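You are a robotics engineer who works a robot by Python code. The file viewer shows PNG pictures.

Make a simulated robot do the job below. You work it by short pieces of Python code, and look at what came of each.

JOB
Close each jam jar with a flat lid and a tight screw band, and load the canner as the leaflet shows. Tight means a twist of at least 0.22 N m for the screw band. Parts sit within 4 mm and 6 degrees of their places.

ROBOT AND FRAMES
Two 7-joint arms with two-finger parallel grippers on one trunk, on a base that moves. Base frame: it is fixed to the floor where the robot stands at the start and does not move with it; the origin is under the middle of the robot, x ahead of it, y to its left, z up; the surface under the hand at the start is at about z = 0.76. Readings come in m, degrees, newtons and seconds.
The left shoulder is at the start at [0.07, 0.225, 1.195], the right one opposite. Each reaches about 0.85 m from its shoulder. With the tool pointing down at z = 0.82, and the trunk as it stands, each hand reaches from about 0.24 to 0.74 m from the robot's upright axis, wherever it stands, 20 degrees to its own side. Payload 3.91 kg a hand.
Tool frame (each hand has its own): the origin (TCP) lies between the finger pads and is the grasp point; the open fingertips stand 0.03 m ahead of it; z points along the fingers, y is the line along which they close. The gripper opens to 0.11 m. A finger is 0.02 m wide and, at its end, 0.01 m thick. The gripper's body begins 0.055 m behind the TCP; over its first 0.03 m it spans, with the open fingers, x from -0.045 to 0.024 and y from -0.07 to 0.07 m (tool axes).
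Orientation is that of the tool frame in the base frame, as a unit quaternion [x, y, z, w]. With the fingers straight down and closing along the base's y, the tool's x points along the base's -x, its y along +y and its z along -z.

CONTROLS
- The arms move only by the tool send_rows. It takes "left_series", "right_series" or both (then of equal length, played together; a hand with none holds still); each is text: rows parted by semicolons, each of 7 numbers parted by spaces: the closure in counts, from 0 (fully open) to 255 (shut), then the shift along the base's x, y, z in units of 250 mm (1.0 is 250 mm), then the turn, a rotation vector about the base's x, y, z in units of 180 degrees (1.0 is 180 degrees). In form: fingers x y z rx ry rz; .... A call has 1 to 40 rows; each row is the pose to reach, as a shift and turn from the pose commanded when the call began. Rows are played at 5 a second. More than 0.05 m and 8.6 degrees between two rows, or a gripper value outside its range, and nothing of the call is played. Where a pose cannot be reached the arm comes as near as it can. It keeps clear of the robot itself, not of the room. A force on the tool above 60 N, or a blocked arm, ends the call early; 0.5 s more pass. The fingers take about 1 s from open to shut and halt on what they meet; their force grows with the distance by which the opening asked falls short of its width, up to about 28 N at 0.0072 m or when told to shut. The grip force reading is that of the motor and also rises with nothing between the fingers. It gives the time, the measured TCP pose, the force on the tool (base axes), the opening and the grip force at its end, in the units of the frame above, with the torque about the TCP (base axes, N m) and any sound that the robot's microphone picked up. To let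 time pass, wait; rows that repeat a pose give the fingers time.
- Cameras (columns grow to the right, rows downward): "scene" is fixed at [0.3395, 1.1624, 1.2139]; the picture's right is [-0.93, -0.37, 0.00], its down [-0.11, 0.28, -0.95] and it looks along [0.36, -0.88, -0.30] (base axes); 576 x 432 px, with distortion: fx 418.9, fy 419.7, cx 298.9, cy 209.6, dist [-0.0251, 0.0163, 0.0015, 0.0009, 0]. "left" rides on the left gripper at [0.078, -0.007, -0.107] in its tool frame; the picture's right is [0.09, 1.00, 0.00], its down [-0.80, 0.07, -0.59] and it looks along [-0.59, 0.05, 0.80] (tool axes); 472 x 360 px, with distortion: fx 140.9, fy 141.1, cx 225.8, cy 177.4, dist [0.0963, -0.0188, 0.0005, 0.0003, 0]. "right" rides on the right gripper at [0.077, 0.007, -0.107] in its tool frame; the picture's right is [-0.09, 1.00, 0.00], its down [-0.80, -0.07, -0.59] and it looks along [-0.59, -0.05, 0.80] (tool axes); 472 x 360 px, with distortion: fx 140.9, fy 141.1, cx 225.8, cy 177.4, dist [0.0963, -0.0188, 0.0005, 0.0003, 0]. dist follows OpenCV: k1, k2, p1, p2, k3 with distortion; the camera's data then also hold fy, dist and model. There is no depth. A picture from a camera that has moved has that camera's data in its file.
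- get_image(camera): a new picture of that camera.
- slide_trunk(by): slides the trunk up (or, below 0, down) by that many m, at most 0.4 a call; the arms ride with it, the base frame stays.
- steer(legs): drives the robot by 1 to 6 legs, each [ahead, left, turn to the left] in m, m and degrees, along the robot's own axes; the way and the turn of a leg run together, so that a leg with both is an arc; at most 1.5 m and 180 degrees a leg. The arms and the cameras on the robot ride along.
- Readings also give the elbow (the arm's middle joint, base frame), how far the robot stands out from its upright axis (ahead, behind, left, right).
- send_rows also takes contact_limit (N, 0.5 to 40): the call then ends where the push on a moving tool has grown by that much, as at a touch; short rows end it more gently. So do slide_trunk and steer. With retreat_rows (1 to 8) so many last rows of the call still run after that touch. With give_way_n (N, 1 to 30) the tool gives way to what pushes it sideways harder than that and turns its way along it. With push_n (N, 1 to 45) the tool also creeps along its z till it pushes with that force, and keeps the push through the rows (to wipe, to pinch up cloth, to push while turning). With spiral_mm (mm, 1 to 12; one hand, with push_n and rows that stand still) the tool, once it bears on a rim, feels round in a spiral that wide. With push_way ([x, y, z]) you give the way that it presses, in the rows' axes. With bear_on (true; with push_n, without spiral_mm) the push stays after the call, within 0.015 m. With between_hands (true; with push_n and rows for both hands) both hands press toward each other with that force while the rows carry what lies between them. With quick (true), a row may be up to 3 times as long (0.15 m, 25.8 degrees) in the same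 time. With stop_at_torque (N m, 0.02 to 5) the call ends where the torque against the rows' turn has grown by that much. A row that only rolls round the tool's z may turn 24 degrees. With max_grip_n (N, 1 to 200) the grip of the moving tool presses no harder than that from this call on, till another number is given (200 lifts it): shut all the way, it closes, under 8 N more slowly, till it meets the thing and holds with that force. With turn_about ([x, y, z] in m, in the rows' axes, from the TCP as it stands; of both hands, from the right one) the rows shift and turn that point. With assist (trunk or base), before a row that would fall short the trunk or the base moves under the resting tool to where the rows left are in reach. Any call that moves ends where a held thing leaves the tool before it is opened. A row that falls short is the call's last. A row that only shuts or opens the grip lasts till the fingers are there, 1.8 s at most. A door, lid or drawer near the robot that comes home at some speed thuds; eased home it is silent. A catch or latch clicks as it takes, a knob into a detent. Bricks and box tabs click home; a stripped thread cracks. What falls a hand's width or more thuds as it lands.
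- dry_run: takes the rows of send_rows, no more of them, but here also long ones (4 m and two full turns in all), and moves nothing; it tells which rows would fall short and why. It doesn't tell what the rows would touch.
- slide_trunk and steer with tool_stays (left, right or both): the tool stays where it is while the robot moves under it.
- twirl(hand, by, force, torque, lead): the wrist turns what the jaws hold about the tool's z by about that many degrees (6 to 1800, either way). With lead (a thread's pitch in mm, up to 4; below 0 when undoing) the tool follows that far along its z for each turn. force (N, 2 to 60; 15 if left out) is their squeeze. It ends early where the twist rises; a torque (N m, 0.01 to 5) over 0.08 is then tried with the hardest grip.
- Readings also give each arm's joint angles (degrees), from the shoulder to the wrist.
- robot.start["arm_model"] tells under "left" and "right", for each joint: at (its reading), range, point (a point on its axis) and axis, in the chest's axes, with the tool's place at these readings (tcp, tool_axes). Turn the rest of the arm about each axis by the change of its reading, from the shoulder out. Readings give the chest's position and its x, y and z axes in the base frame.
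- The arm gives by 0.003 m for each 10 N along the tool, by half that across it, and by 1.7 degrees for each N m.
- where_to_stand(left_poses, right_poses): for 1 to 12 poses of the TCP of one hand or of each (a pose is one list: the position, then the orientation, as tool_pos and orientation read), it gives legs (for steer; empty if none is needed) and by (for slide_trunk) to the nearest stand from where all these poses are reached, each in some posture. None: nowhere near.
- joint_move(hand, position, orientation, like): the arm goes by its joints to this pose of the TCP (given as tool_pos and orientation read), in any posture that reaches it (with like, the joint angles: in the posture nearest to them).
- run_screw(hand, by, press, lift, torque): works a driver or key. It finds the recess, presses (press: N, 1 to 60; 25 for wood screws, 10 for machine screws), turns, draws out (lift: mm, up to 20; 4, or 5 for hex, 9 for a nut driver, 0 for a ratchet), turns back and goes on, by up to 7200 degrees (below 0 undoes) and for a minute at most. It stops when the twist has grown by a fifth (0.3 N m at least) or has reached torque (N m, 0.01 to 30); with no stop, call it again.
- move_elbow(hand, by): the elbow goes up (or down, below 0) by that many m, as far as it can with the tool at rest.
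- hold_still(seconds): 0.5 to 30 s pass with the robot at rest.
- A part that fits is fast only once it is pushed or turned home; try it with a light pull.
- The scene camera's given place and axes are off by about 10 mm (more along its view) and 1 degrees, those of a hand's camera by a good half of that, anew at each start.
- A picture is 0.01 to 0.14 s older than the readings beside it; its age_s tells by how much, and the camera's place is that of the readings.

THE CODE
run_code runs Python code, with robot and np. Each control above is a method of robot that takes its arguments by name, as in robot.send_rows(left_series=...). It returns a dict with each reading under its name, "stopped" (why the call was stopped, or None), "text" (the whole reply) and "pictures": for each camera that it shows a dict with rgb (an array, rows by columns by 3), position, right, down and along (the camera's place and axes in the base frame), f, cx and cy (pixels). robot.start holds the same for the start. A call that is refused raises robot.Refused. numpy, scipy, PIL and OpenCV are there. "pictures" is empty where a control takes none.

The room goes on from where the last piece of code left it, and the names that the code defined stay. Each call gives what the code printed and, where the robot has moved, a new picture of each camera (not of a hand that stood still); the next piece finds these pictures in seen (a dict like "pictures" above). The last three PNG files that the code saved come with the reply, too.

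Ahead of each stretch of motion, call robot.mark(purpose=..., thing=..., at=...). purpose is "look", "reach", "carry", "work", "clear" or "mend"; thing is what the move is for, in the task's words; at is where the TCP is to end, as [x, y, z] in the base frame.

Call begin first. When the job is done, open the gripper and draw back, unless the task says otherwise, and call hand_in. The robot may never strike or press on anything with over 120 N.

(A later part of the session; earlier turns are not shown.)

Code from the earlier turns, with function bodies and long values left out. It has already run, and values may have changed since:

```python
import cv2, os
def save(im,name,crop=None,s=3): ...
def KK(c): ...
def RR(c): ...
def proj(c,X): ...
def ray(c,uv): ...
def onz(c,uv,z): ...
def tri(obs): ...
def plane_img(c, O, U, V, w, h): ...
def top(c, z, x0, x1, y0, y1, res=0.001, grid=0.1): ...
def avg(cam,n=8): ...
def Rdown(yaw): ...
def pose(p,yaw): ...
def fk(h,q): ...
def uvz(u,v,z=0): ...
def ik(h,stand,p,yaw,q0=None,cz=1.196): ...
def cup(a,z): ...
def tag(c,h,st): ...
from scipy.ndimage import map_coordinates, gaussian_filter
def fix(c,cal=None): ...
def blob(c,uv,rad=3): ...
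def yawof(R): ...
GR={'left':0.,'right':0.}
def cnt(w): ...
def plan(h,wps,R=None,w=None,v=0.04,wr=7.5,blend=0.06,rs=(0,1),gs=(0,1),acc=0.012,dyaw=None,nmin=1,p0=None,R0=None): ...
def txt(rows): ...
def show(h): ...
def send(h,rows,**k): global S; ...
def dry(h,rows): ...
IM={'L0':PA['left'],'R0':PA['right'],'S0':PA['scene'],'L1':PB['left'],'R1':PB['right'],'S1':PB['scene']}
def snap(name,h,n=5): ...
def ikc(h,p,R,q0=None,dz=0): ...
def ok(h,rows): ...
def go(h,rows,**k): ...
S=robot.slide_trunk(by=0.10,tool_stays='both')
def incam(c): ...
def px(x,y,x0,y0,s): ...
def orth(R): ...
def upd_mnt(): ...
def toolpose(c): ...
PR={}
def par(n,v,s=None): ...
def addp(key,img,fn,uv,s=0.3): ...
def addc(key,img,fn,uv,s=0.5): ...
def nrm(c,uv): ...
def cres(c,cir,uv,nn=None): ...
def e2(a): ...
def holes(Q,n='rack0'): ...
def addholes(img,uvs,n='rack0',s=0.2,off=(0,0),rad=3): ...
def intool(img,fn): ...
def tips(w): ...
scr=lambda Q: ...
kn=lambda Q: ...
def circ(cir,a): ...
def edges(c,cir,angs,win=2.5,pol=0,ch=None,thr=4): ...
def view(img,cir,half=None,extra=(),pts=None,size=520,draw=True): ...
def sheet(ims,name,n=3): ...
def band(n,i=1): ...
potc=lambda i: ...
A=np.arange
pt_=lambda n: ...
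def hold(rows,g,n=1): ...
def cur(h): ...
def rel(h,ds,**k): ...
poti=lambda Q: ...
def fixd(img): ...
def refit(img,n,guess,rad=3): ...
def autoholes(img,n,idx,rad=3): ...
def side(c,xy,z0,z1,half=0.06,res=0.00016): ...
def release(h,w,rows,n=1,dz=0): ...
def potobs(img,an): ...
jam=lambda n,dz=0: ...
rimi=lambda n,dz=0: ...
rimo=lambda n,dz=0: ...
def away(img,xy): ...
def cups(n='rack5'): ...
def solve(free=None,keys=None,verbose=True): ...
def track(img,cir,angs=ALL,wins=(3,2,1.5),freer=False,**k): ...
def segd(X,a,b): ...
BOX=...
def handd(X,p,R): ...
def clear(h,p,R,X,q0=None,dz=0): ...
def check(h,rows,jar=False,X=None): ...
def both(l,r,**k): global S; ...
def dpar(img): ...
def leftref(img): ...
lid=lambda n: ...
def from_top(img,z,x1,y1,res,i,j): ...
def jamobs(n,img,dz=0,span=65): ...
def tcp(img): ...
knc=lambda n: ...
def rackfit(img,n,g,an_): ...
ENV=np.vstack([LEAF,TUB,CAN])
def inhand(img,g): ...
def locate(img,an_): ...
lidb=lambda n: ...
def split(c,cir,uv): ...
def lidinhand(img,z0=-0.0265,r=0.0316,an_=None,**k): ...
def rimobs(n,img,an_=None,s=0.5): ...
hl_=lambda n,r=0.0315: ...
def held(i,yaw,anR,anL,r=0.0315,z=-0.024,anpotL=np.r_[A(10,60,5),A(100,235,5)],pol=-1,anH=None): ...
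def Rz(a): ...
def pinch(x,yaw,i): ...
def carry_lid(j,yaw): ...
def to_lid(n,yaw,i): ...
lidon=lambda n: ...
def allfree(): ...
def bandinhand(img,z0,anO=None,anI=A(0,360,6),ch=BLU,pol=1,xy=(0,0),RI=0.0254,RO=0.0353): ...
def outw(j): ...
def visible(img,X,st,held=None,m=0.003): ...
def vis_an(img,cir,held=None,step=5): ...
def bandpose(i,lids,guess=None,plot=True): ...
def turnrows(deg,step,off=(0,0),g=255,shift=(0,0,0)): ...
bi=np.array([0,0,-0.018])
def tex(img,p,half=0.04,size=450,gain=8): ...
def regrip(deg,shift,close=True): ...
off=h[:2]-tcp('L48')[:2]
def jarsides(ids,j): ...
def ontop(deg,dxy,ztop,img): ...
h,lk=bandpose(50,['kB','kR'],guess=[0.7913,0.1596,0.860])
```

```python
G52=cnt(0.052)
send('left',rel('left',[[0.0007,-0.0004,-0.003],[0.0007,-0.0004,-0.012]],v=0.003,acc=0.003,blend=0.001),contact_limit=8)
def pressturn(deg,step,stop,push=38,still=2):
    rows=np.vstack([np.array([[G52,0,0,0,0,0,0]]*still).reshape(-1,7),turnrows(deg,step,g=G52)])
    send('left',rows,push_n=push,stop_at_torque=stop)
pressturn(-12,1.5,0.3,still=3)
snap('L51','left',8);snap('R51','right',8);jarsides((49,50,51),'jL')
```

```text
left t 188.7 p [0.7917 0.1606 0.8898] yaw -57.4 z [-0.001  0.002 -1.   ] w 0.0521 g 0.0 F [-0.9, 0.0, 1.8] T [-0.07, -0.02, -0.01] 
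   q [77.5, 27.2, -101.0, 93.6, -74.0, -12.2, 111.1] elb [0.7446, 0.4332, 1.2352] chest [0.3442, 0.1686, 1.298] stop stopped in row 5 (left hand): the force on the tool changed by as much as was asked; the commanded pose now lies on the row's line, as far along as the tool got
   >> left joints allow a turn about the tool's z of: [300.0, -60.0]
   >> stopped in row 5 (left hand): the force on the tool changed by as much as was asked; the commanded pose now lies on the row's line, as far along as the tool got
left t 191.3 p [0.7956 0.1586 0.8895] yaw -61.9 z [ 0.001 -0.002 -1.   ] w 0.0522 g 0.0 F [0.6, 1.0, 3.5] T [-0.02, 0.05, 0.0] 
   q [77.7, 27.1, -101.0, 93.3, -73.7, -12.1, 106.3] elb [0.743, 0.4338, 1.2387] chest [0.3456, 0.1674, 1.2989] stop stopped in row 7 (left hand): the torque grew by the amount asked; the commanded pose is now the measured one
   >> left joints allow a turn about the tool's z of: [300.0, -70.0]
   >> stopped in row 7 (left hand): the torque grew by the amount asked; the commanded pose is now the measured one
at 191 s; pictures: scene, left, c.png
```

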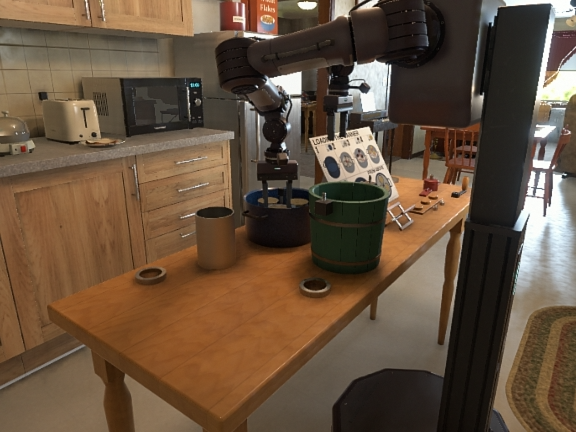

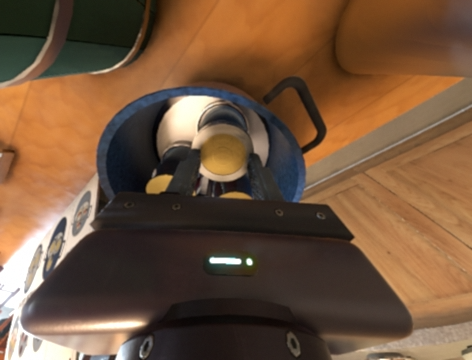

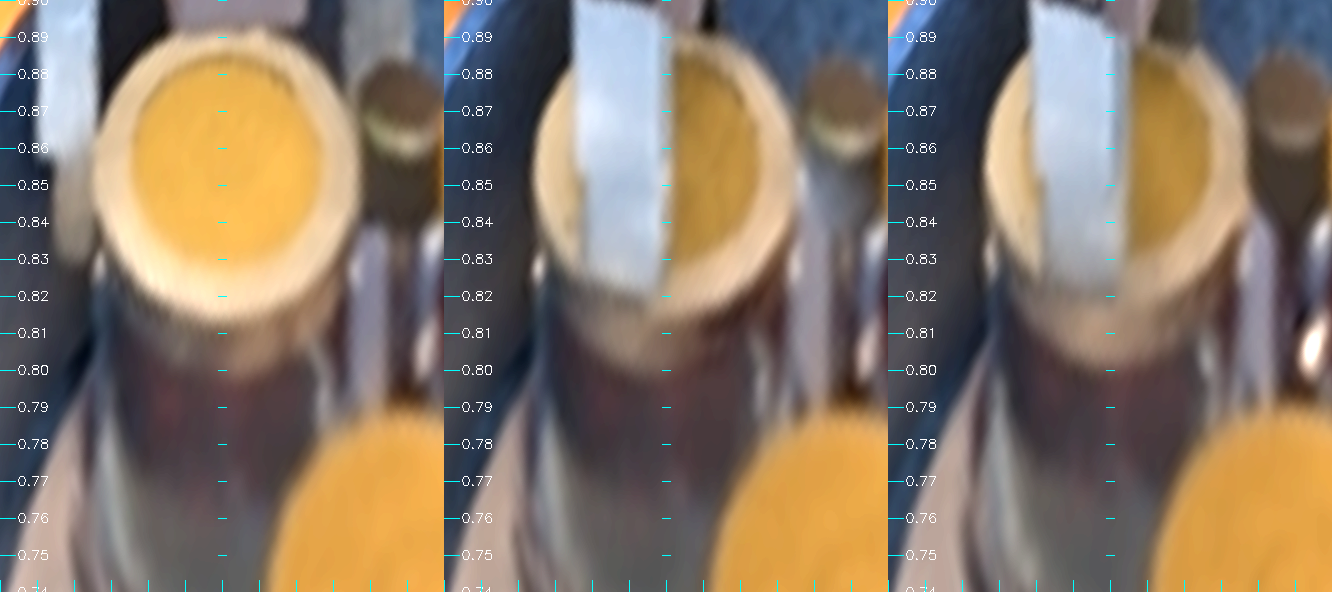

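```python
print(S['text'])
PR['kB']=PR['kB']+[0.002,-0.001];PR['kR']=PR['kR']+[0.001,-0.0005]
h,lk=bandpose(51,['kB','kR'],guess=[0.7945,0.159,0.860]);print(h[:2]-PR['jL'],lk,PR['jBk'],PR['jR'])
def plate(img,g):
    a=A(0,360,4);X=circ([*g,0.766,0.099],np.radians(a));v=visible(img,X,IM[img]['S'])
    c=fixd(img);t=np.linspace(0,0.5,80);Y=X[:,None,:]+(c['position']-X)[:,None,:]*t[None,:,None]
    for j in('jL','jBk','jR'):
        r=np.linalg.norm(Y[...,:2]-PR[j],axis=2);v&=~((r<0.041)&(Y[...,2]<0.862)|(r<0.045)&(Y[...,2]<0.783)).any(1)
    ci,uv=track(img,[*g,0.766,0.099],a[v],wins=(3,2,1.2),pol=-1,thr=3);print(img,'plate',ci.round(4),len(uv),'off the canner centre mm',((ci[:2]-PR['pot'][:2])*1e3).round(1));return ci,uv
ims=[]
for k in ['L39','L47','L50','L51']:
    ci,uv=plate(k,PR['rack7'][:2]);ims.append(view(fixd(k),ci,0.12,pts=uv,size=480,extra=[[*PR['pot'][:2],0.762,0.1055]]))
sheet(ims,'b.png',4)
```

```text
time: 191.3
left_tool_pos: [0.7946, 0.1588, 0.8901]
left_orientation: [0.514, 0.858, -0.001, 0.001]
left_wrist_force: [0.6, 1.0, 3.5]
left_ft_torque: [-0.02, 0.05, 0.0]
left_width: 0.0522
left_gripper_force: 0.0
left_joint angles: [77.7, 27.1, -101.0, 93.3, -73.7, -12.1, 106.3]
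left_elbow: [0.743, 0.4338, 1.2387]
right_tool_pos: [0.6914, -0.0724, 1.0602]
right_orientation: [0.088, 0.996, -0.001, 0.002]
right_wrist_force: [-0.4, 0.8, 0.2]
right_ft_torque: [-0.02, 0.01, -0.04]
right_width: 0.0716
right_gripper_force: 0.2
right_joint angles: [117.2, 42.5, -115.4, 123.5, -73.9, 12.4, 165.6]
right_elbow: [0.521, -0.2962, 1.3977]
left joints allow a turn about the tool's z of: [300.0, -70.0]
trunk travel left (down, up): [-0.795, 0.145]
robot x, y, heading: [0.3348, 0.1683, -12.8]
stands out: [0.519, 0.265, 0.414, 0.49]
chest position: [0.3456, 0.1674, 1.2989]
chest axes: [[0.9756, -0.2194, -0.0051], [0.2195, 0.9756, 0.0004], [0.0048, -0.0015, 1.0]]
stopped in row 7 (left hand): the torque grew by the amount asked; the commanded pose is now the measured one
band [0.7926 0.16   0.8598] tcp [0.7958 0.1586 0.8897] in hand [ -2.7  -2.2 -29.9] lids moved {'kB': [-0.8, 1.0], 'kR': [-0.6, 0.3]}
[ 0.00147199 -0.00052537] {'kB': array([0.85443104, 0.09639391]), 'kR': array([0.76665285, 0.0735635 ])} [0.85316268 0.09670785] [0.76671252 0.07392541]
L39 plate [0.804  0.1101 0.766  0.099 ] 23 off the canner centre mm [ 1.8 -0.4]
L47 plate [0.8038 0.1099 0.766  0.099 ] 16 off the canner centre mm [ 1.7 -0.6]
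L50 plate [0.8038 0.1101 0.766  0.099 ] 22 off the canner centre mm [ 1.7 -0.3]
L51 plate [0.8041 0.1099 0.766  0.099 ] 24 off the canner centre mm [ 2.  -0.6]
at 191 s; pictures: a.png, b.png
```

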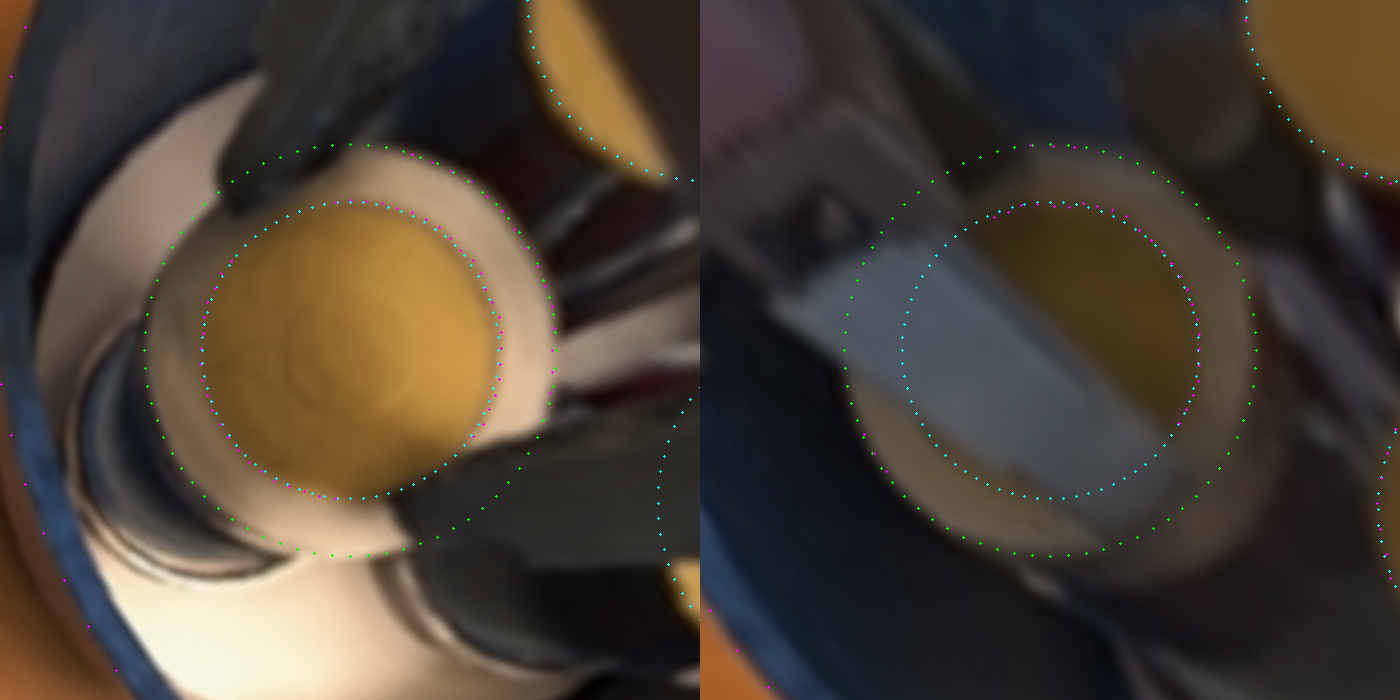

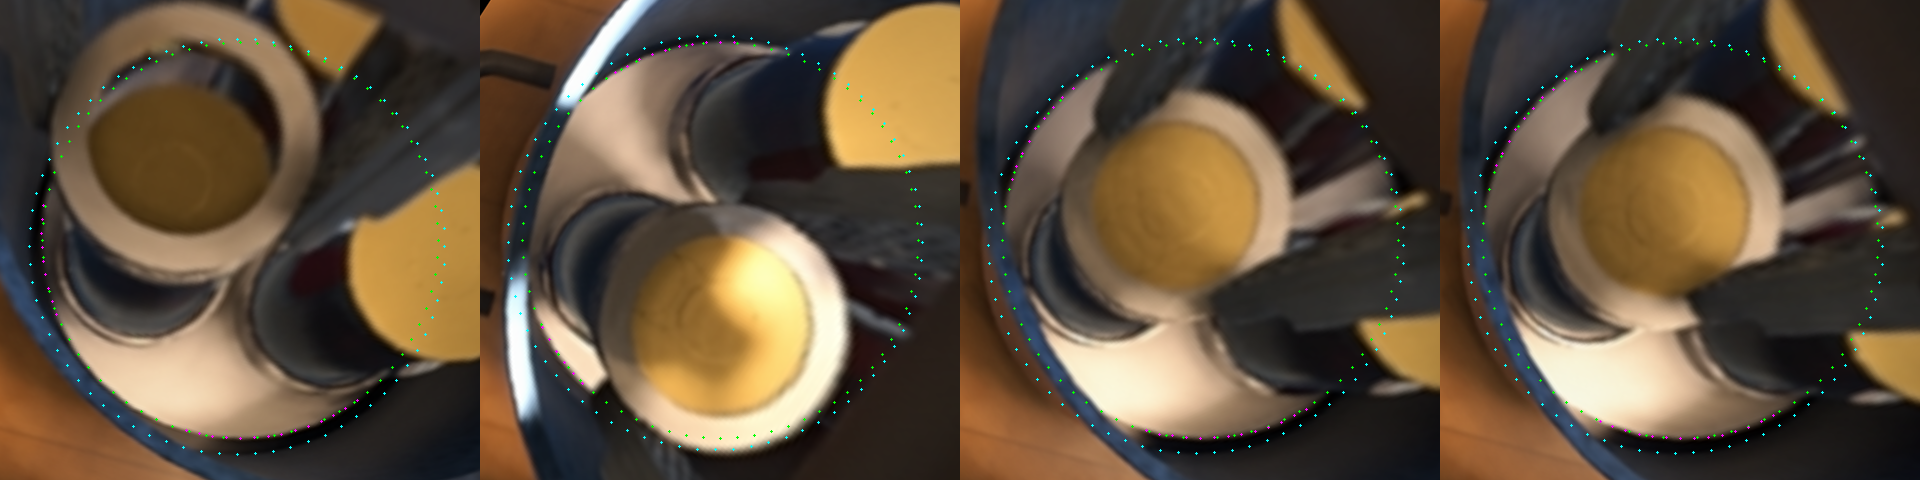

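```python
PR['kB']=lk['kB'];PR['kR']=lk['kR']
d=(h[:2]-tcp('L51')[:2])/.25
send('left',np.array([[G52,0,0,0.002/.25,0,0,0],[G52,*d,0.002/.25,0,0,0],[G52,*d,0.0,0,0,0]]))
pressturn(-8,1.5,0.5,still=3)
h,lk=bandpose(52,['kB','kR'],guess=[0.7924,0.160,0.859]);print(h[:2]-PR['jL']);plate('L52',PR['rack7'][:2]);jarsides((50,51,52),'jL')
```

```text
left t 192.2 p [0.7914 0.1595 0.8893] yaw -61.9 z [ 0.002 -0.004 -1.   ] w 0.0521 g 0.1 F [-0.1, 0.4, 2.0] T [0.01, 0.09, 0.0] 
   q [77.5, 27.6, -101.0, 94.1, -73.5, -12.6, 106.6] elb [0.7438, 0.4328, 1.2362] chest [0.3439, 0.1682, 1.2993] stop None
   >> left joints allow a turn about the tool's z of: [300.0, -70.0]
left t 195.1 p [0.7933 0.1593 0.8902] yaw -69.0 z [ 0.004 -0.008 -1.   ] w 0.0521 g 0.1 F [-0.8, 3.4, 36.0] T [0.15, 0.14, 0.32] 
   q [77.8, 27.0, -101.7, 92.8, -72.7, -11.8, 98.7] elb [0.7459, 0.4312, 1.2406] chest [0.339, 0.1683, 1.2983] stop None
   >> left joints allow a turn about the tool's z of: [290.0, -80.0]
band [0.7925 0.1581 0.8593] tcp [0.7926 0.159  0.8896] in hand [  0.8  -0.4 -30.3] lids moved {'kB': [-0.8, -0.4], 'kR': [-0.4, -0.3]}
[ 0.0014238  -0.00237145]
L52 plate [0.8041 0.1097 0.766  0.099 ] 25 off the canner centre mm [ 1.9 -0.7]
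at 195 s; pictures: scene, right, left, a.png, c.png
```

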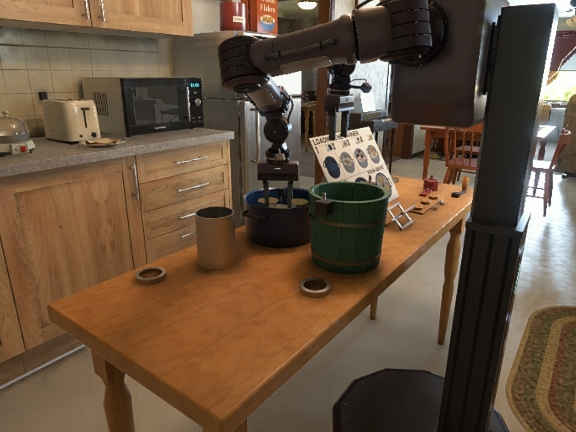

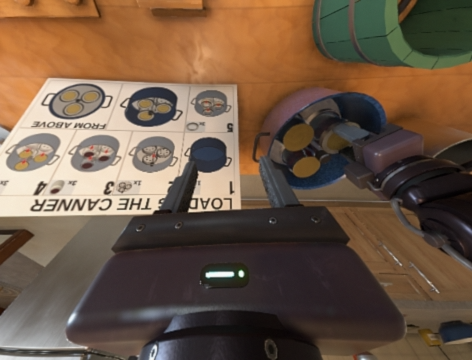

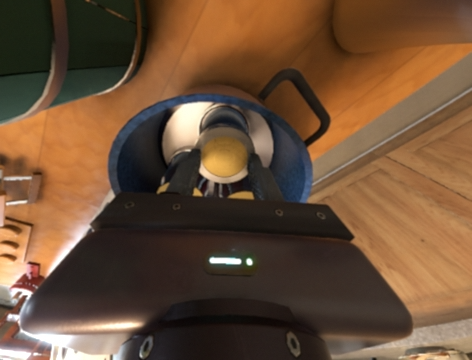

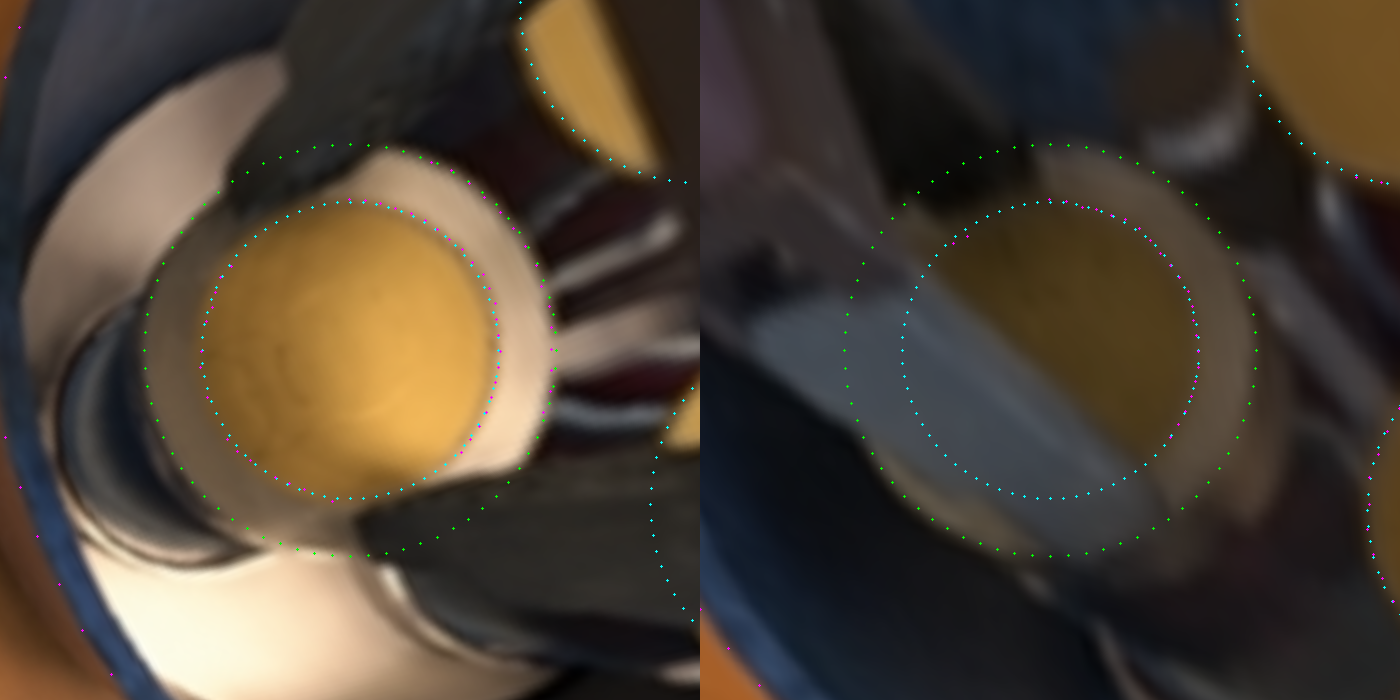

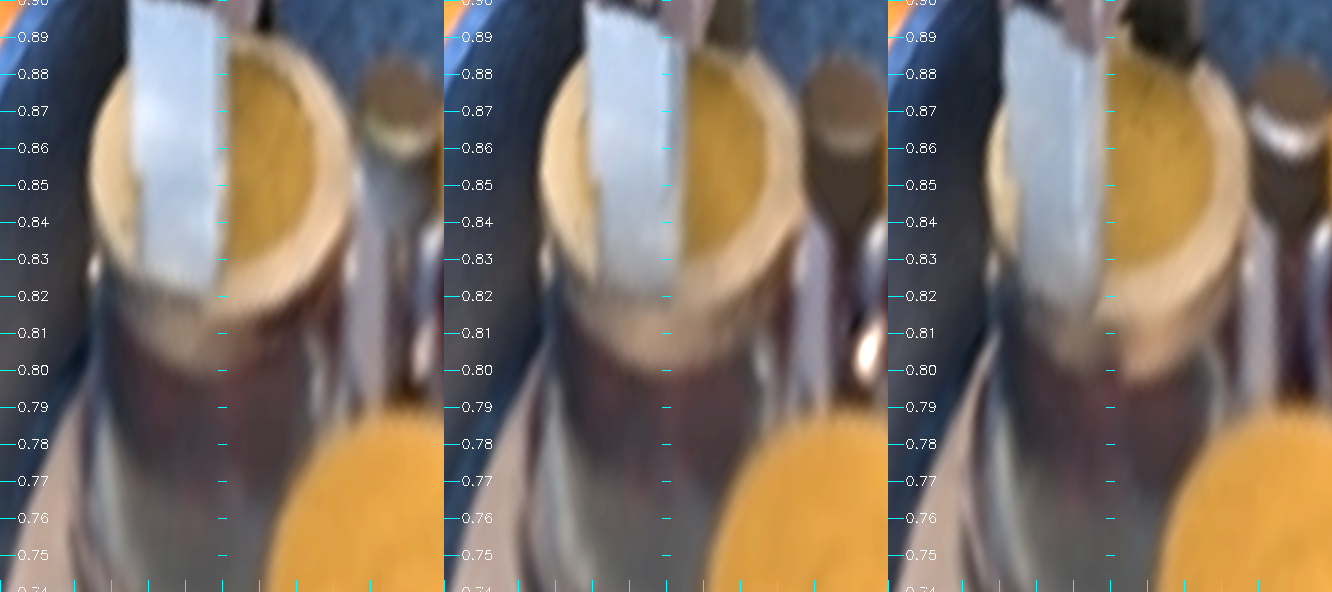

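```python
send('left',turnrows(-14,1.5,g=G52,shift=(-0.0027,0.0024,0)),push_n=40,stop_at_torque=0.3)
h,lk=bandpose(53,['kB','kR'],guess=[0.7902,0.160,0.8593]);print(h[:2]-PR['jL']);plate('L53',PR['rack7'][:2]);jarsides((50,51,52,53),'jL')
```

```text
left t 197.5 p [0.791  0.1581 0.8892] yaw -83.1 z [ 0.003 -0.017 -1.   ] w 0.0521 g 0.0 F [0.1, -1.6, 38.5] T [0.01, 0.2, 0.33] 
   q [78.9, 27.3, -103.3, 93.9, -71.3, -11.2, 85.4] elb [0.746, 0.4317, 1.2396] chest [0.3403, 0.1673, 1.3001] stop None
   >> left joints allow a turn about the tool's z of: [270.0, -90.0]
band [0.7896 0.1591 0.8597] tcp [0.7911 0.1588 0.8894] in hand [ -0.5  -1.5 -29.6] lids moved {'kB': [-1.1, 0.1], 'kR': [-0.6, 0.4]}
[-0.00153075 -0.00141397]
L53 plate [0.8038 0.1096 0.766  0.099 ] 27 off the canner centre mm [ 1.7 -0.8]
at 198 s; pictures: scene, left, a.png, c.png
```

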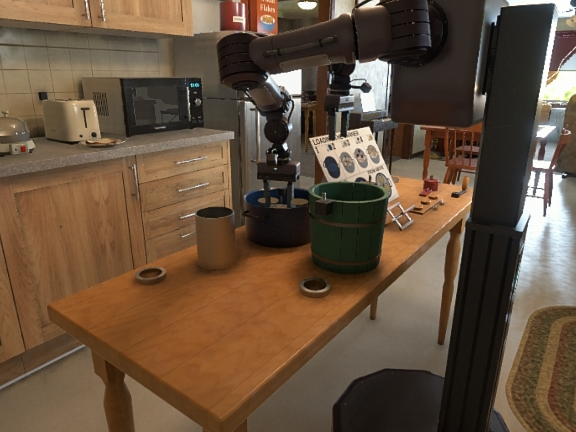

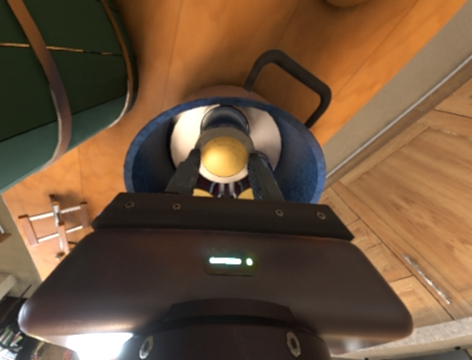

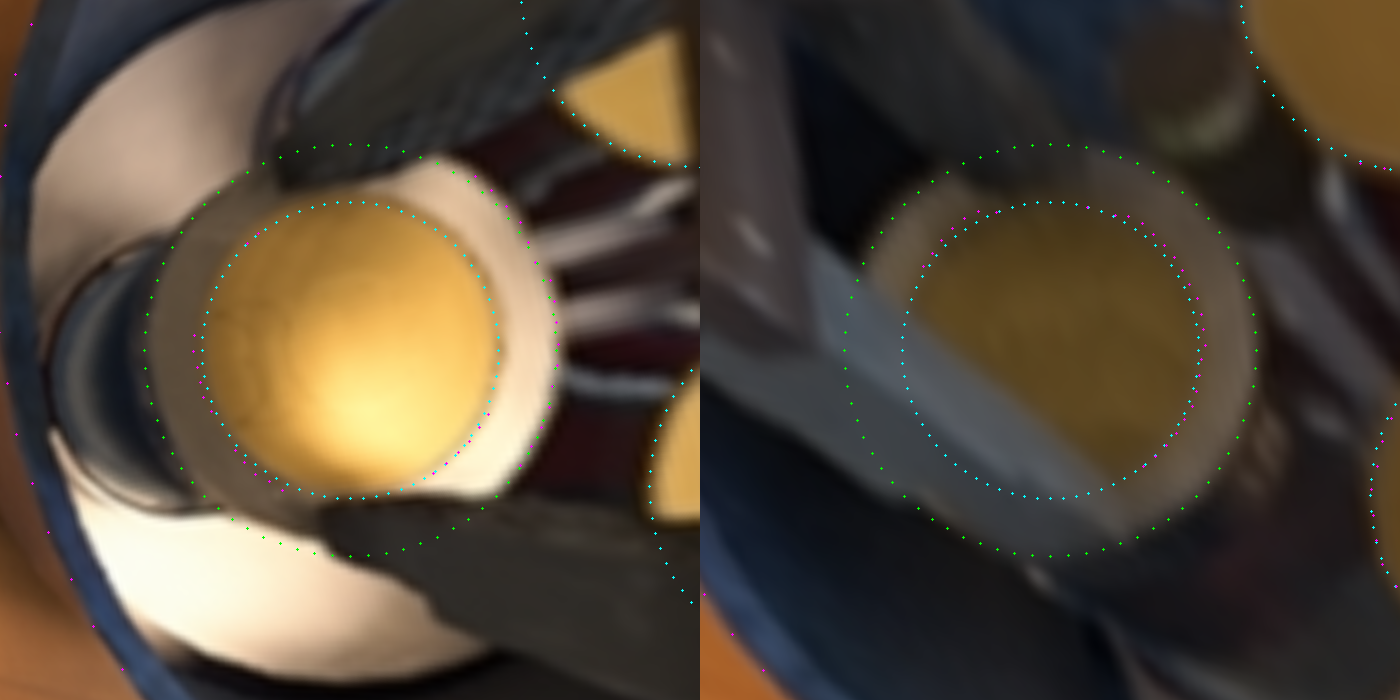

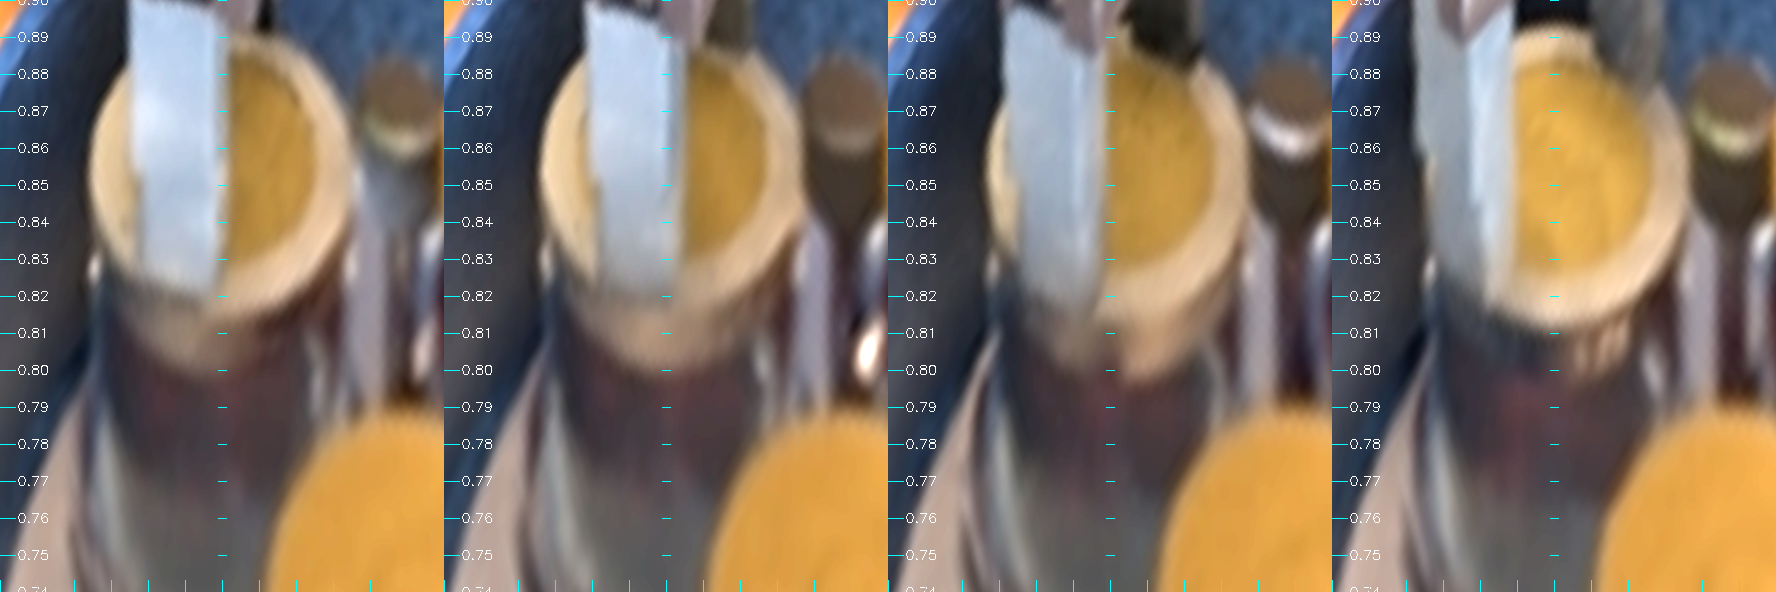

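```python
show('left')
for k in ['pot','rack7','jL','jBk','jR','kL','kB','kR','b1','b3','bandg','can']: print(k,PR[k].round(4))
print(ENV.shape, ENV.min(0), ENV.max(0), bi, GR, G52)
```

```text
(h, wps, R=None, w=None, v=0.04, wr=7.5, blend=0.06, rs=(0, 1), gs=(0, 1), acc=0.012, dyaw=None, nmin=1, p0=None, R0=None)
left t 197.5 p [0.791  0.1581 0.8892] yaw -83.1 z [ 0.003 -0.017 -1.   ] w 0.0521 g 0.0 F [0.1, -1.6, 38.5] T [0.01, 0.2, 0.33] 
   q [78.9, 27.3, -103.3, 93.9, -71.3, -11.2, 85.4] elb [0.746, 0.4317, 1.2396] chest [0.3403, 0.1673, 1.3001] stop None
   >> left joints allow a turn about the tool's z of: [270.0, -90.0]
pot [0.8021 0.1105 0.877  0.1055 0.1116]
rack7 [ 0.8036  0.1104  0.7659 -0.2666]
jL [0.7911 0.1605]
jBk [0.8532 0.0967]
jR [0.7667 0.0739]
kL [0.7906 0.1609]
kB [0.8544 0.0964]
kR [0.7667 0.0736]
b1 [0.5999 0.3969]
b3 [0.9769 0.4876]
bandg [0.7723 0.0354 0.0254]
can [0.8787 0.3523 0.8941 0.0443]
(7670, 3) [ 0.485      -0.51922454  0.756     ] [0.93474929 0.39883195 1.02359659] [ 0.     0.    -0.018] {'left': 134.45454545454547, 'right': np.float64(88.0909090909091)} 134.45454545454547
at 198 s; pictures: none, as the robot has not moved
```

```python
c=robot.get_image(camera='scene')['pictures']['scene']
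from PIL import Image
Image.fromarray(c['rgb']).resize((1728,1296),Image.LANCZOS).save('a.png')
b1=PR['b1'];b3=PR['b3']
for yaw in range(-200,-30,15):
    out=[]
    for z in (0.792,0.82,0.88,0.93,0.96):
        e,q,d,pts=clear('left',[*b1,z],Rdown(yaw),ENV)
        out.append((round(e,1),round(min(d.values()),3)))
    e,q,d,pts=clear('left',[*b1,0.792],Rdown(yaw),ENV)
    print(yaw,out,q.round(0))
```

```text
-200 [(np.float64(0.0), np.float64(0.003)), (np.float64(0.0), np.float64(0.0)), (np.float64(0.0), np.float64(0.0)), (np.float64(0.0), np.float64(0.011)), (np.float64(14.2), np.float64(0.011))] [  58.   74. -119.  121.  -37.  -34.  -65.]
-185 [(np.float64(0.0), np.float64(0.003)), (np.float64(0.0), np.float64(0.0)), (np.float64(0.0), np.float64(0.0)), (np.float64(0.0), np.float64(0.0)), (np.float64(14.2), np.float64(0.0))] [  57.   74. -118.  121.  -37.  -34.  -50.]
-170 [(np.float64(0.0), np.float64(0.003)), (np.float64(0.0), np.float64(0.0)), (np.float64(0.0), np.float64(0.0)), (np.float64(0.0), np.float64(0.0)), (np.float64(14.2), np.float64(0.0))] [  52.   75. -113.  121.  -38.  -35.  -36.]
-155 [(np.float64(0.0), np.float64(0.003)), (np.float64(0.0), np.float64(0.0)), (np.float64(0.0), np.float64(0.0)), (np.float64(0.0), np.float64(0.006)), (np.float64(14.2), np.float64(0.006))] [  52.   75. -112.  121.  -38.  -35.  -21.]
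-140 [(np.float64(0.0), np.float64(0.004)), (np.float64(0.0), np.float64(0.003)), (np.float64(0.0), np.float64(0.003)), (np.float64(0.0), np.float64(0.017)), (np.float64(14.2), np.float64(0.017))] [  50.   75. -110.  121.  -39.  -35.   -7.]
-125 [(np.float64(0.0), np.float64(0.013)), (np.float64(0.0), np.float64(0.009)), (np.float64(0.0), np.float64(0.009)), (np.float64(0.0), np.float64(0.027)), (np.float64(14.3), np.float64(0.027))] [  48.   75. -108.  121.  -39.  -35.    8.]
-110 [(np.float64(0.0), np.float64(0.017)), (np.float64(0.0), np.float64(0.009)), (np.float64(0.0), np.float64(0.009)), (np.float64(0.0), np.float64(0.036)), (np.float64(14.3), np.float64(0.042))] [  45.   76. -105.  121.  -40.  -35.   23.]
-95 [(np.float64(0.0), np.float64(0.017)), (np.float64(0.0), np.float64(0.012)), (np.float64(0.0), np.float64(0.012)), (np.float64(0.0), np.float64(0.038)), (np.float64(14.3), np.float64(0.048))] [  54.   75. -115.  121.  -38.  -34.   39.]
-80 [(np.float64(0.0), np.float64(0.017)), (np.float64(0.0), np.float64(0.012)), (np.float64(0.0), np.float64(0.012)), (np.float64(0.0), np.float64(0.04)), (np.float64(14.3), np.float64(0.048))] [  49.   75. -108.  121.  -39.  -35.   53.]
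-65 [(np.float64(0.0), np.float64(0.017)), (np.float64(0.0), np.float64(0.008)), (np.float64(0.0), np.float64(0.008)), (np.float64(0.0), np.float64(0.038)), (np.float64(14.3), np.float64(0.044))] [  55.   75. -115.  121.  -38.  -34.   69.]
-50 [(np.float64(0.0), np.float64(0.017)), (np.float64(0.0), np.float64(0.012)), (np.float64(0.0), np.float64(0.012)), (np.float64(0.0), np.float64(0.035)), (np.float64(14.3), np.float64(0.035))] [  50.   75. -110.  121.  -39.  -35.   83.]
-35 [(np.float64(0.0), np.float64(0.011)), (np.float64(0.0), np.float64(0.01)), (np.float64(0.0), np.float64(0.01)), (np.float64(0.0), np.float64(0.024)), (np.float64(14.3), np.float64(0.024))] [  49.   75. -109.  121.  -39.  -35.   98.]
at 198 s; pictures: a.png
```

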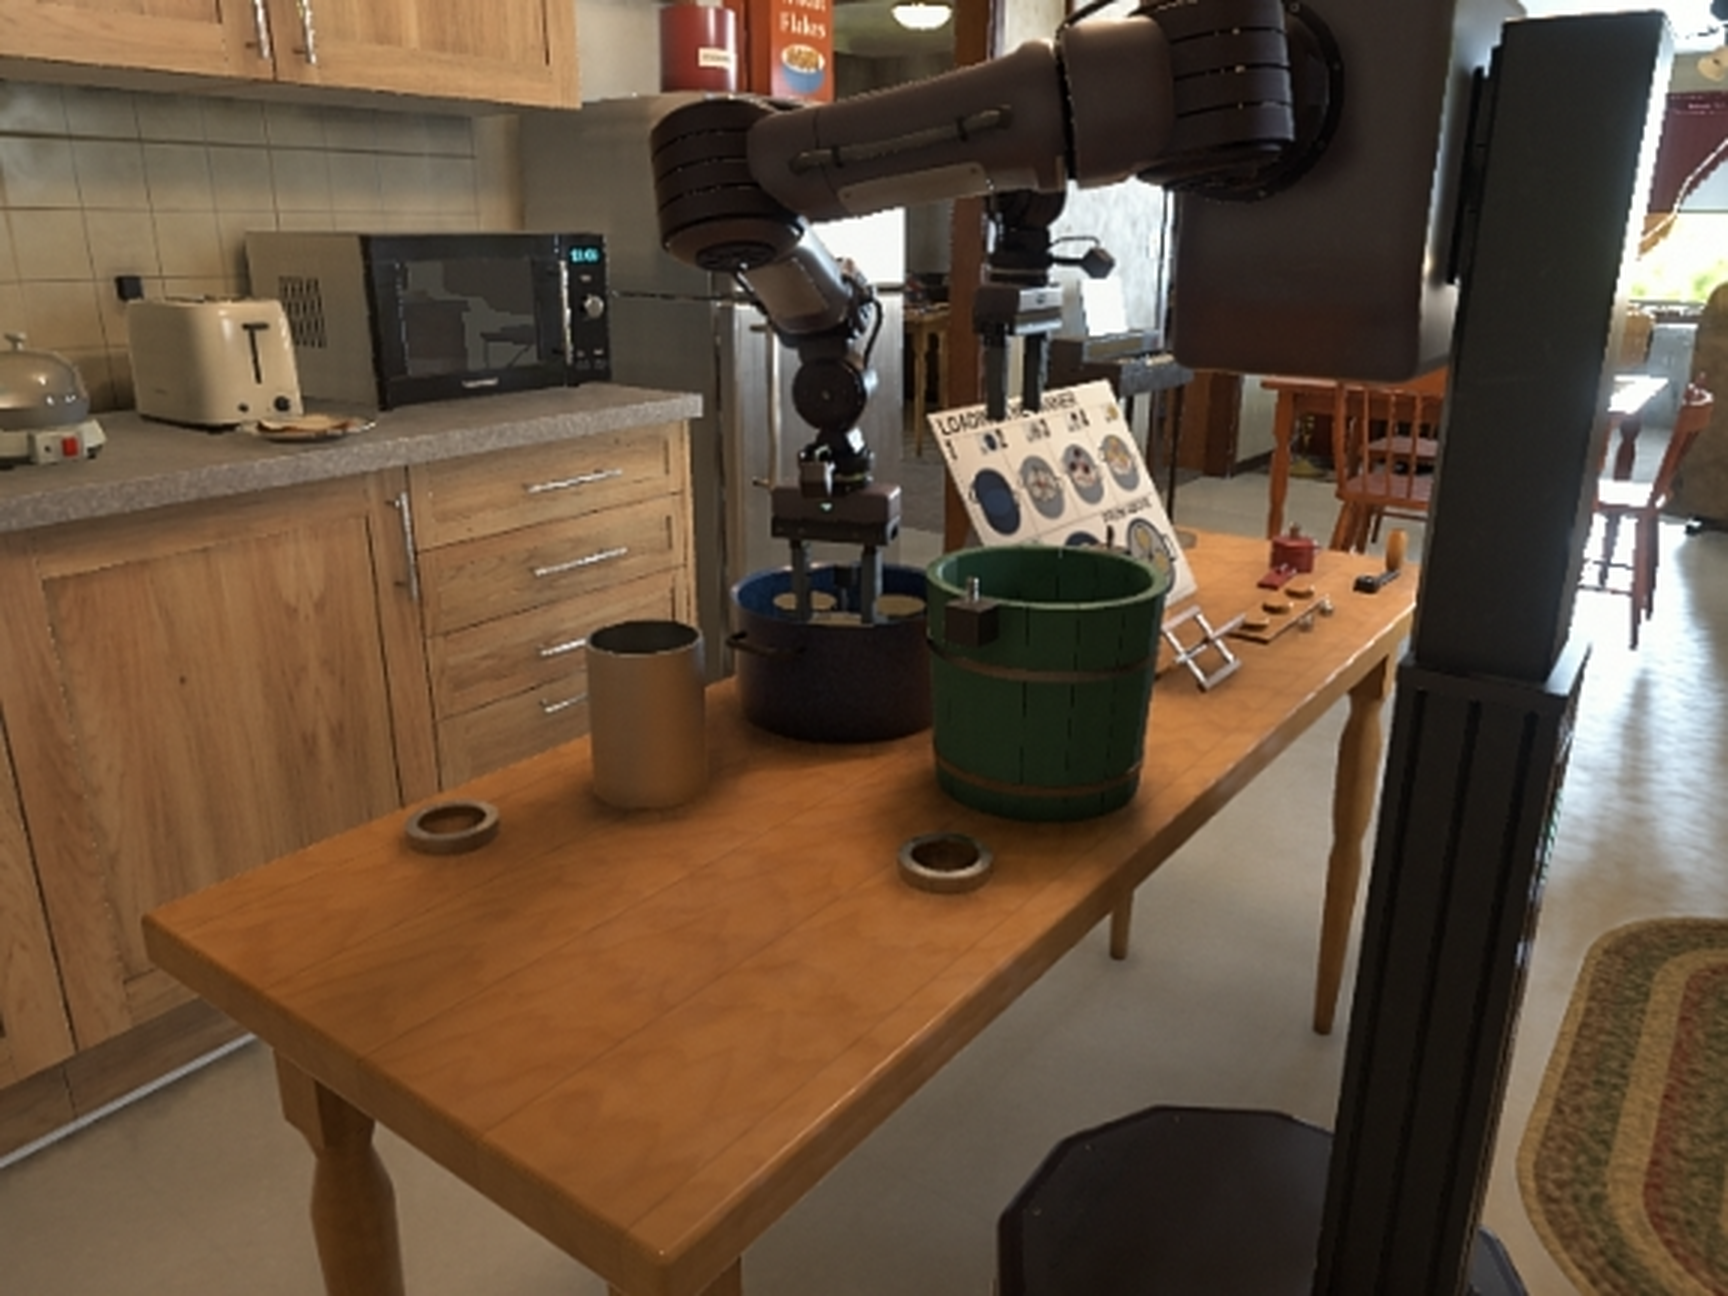

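```python
print(BOX)
for z in (0.792,0.82,0.85,0.88):
    e,q,d,pts=clear('left',[*b1,z],Rdown(-83),ENV);print(z,{k:round(v,3) for k,v in d.items()})
m=(np.linalg.norm(ENV[:,:2]-b1,axis=1)<0.085)
print(ENV[m].min(0),ENV[m].max(0),m.sum())
for k,c in IM.items():
    if k[0]=='L': print(k,np.round(c['position'],3),np.round(c['along'],2))
```

```text
[([-0.024, -0.062, -0.11], [0.024, 0.062, -0.055]), ([-0.046, -0.025, -0.095], [-0.02, 0.025, -0.058]), ([0.02, -0.025, -0.135], [0.102, 0.025, -0.09]), ([-0.01, -0.058, -0.055], [0.01, 0.058, 0.03])]
0.792 {'hand': np.float64(0.022), 'flange': np.float64(0.017), 'j6': np.float64(0.023), 'fore': np.float64(0.086)}
0.82 {'hand': np.float64(0.012), 'flange': np.float64(0.017), 'j6': np.float64(0.041), 'fore': np.float64(0.103)}
0.85 {'hand': np.float64(0.012), 'flange': np.float64(0.021), 'j6': np.float64(0.059), 'fore': np.float64(0.125)}
0.88 {'hand': np.float64(0.012), 'flange': np.float64(0.036), 'j6': np.float64(0.083), 'fore': np.float64(0.149)}
[0.59608329 0.31649624 0.905     ] [0.63350715 0.33817936 0.962     ] 16
L0 [0.466 0.221 1.223] [ 0.59  0.05 -0.8 ]
L1 [0.842 0.281 1.223] [ 0.59 -0.08 -0.8 ]
L2 [0.792 0.472 1.189] [ 0.51 -0.32 -0.8 ]
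L3 [0.748 0.647 1.072] [ 0.3  -0.51 -0.8 ]
L4 [0.752 0.654 0.994] [ 0.29 -0.52 -0.8 ]
L5 [0.733 0.14  1.127] [ 0.55 -0.22 -0.81]
L6 [0.732 0.136 0.998] [ 0.55 -0.22 -0.81]
L6b [0.732 0.136 0.998] [ 0.55 -0.22 -0.81]
L7 [0.731 0.138 0.998] [ 0.55 -0.22 -0.81]
L8 [0.732 0.138 0.997] [ 0.55 -0.22 -0.81]
L9 [0.954 0.686 1.002] [ 0.25 -0.54 -0.8 ]
L10 [0.957 0.682 0.953] [ 0.25 -0.54 -0.8 ]
L11 [0.758 0.23  0.985] [ 0.21 -0.56 -0.8 ]
L12 [0.764 0.234 0.96 ] [ 0.21 -0.55 -0.81]
L13 [0.795 0.36  1.147] [ 0.57 -0.15 -0.81]
L15 [0.796 0.362 1.146] [ 0.57 -0.15 -0.81]
L17 [0.795 0.36  1.146] [ 0.57 -0.15 -0.81]
L20 [0.796 0.362 1.146] [ 0.57 -0.15 -0.81]
L21 [0.796 0.362 1.146] [ 0.57 -0.15 -0.81]
L22 [0.795 0.362 1.146] [ 0.57 -0.15 -0.81]
L24 [0.796 0.362 1.145] [ 0.57 -0.15 -0.81]
L25 [0.796 0.362 1.144] [ 0.57 -0.15 -0.81]
L26 [0.796 0.362 1.145] [ 0.57 -0.15 -0.81]
L27 [0.796 0.36  1.146] [ 0.57 -0.15 -0.8 ]
L29 [0.796 0.362 1.146] [ 0.57 -0.15 -0.81]
L30 [0.796 0.362 1.146] [ 0.57 -0.15 -0.81]
L31 [0.796 0.362 1.146] [ 0.57 -0.15 -0.8 ]
L32 [0.795 0.361 1.148] [ 0.57 -0.15 -0.81]
L34 [0.796 0.364 1.146] [ 0.57 -0.15 -0.81]
L35 [0.796 0.364 1.146] [ 0.57 -0.15 -0.81]
L36 [0.796 0.364 1.146] [ 0.57 -0.15 -0.81]
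L37 [0.695 0.455 0.922] [ 0.3  -0.51 -0.8 ]
L38 [0.696 0.457 0.9  ] [ 0.3  -0.51 -0.8 ]
L39 [0.719 0.188 1.009] [ 0.56 -0.21 -0.8 ]
L40 [0.717 0.188 0.997] [ 0.56 -0.21 -0.8 ]
L41 [0.72  0.188 0.99 ] [ 0.56 -0.2  -0.8 ]
L42 [0.833 0.226 0.988] [-0.32 -0.5  -0.8 ]
L43 [0.719 0.187 0.988] [ 0.56 -0.2  -0.81]
L44 [0.833 0.228 0.986] [-0.31 -0.5  -0.8 ]
L45 [0.832 0.227 0.986] [-0.31 -0.51 -0.8 ]
L46 [0.723 0.195 0.987] [ 0.53 -0.27 -0.8 ]
L47 [0.832 0.227 0.979] [-0.31 -0.51 -0.8 ]
L48 [0.719 0.191 0.982] [ 0.55 -0.22 -0.81]
L49 [0.833 0.228 0.981] [-0.31 -0.51 -0.8 ]
L50 [0.743 0.222 1.003] [ 0.36 -0.46 -0.81]
L51 [0.754 0.224 0.996] [ 0.33 -0.5  -0.8 ]
L52 [0.759 0.23  0.996] [ 0.26 -0.54 -0.8 ]
L53 [0.775 0.236 0.995] [ 0.13 -0.59 -0.79]
at 198 s; pictures: none, as the robot has not moved
```

```python
ims=[]
for k in ['L0','L1','L2','L37','S37','L13']:
    try: c=fixd(k)
    except Exception: c=fix(IM[k])
    X=ENV[m];uv=np.atleast_2d(proj(c,X));u0=uv.mean(0)
    print(k,u0)
    s=8;h=40
    M=np.array([[s,0,-(u0[0]-h)*s],[0,s,-(u0[1]-h)*s]])
    im=cv2.warpAffine(np.ascontiguousarray(c['rgb']).astype(np.uint8),M,(2*h*s,2*h*s),flags=cv2.INTER_CUBIC)
    for p in uv: cv2.circle(im,(int((p[0]-u0[0]+h)*s),int((p[1]-u0[1]+h)*s)),2,(255,0,255),-1)
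    for p in proj(c,circ([*b1,0.7723,0.0353],np.radians(np.arange(0,360,10)))): 
        if np.abs(p).max()<1e4: cv2.circle(im,(int((p[0]-u0[0]+h)*s),int((p[1]-u0[1]+h)*s)),1,(0,255,255),-1)
    cv2.putText(im,k,(4,16),0,0.6,(255,255,255),1);ims.append(im)
sheet(ims,'a.png')
```

```text
L0 [264.22831893 153.71073399]
L1 [-10000. -10000.]
L2 [ 24.91889265 -21.61819839]
L37 [-9378.90817132 -9356.19105322]
S37 [320.73107052 210.44471397]
L13 [-10000. -10000.]
at 198 s; pictures: a.png
```

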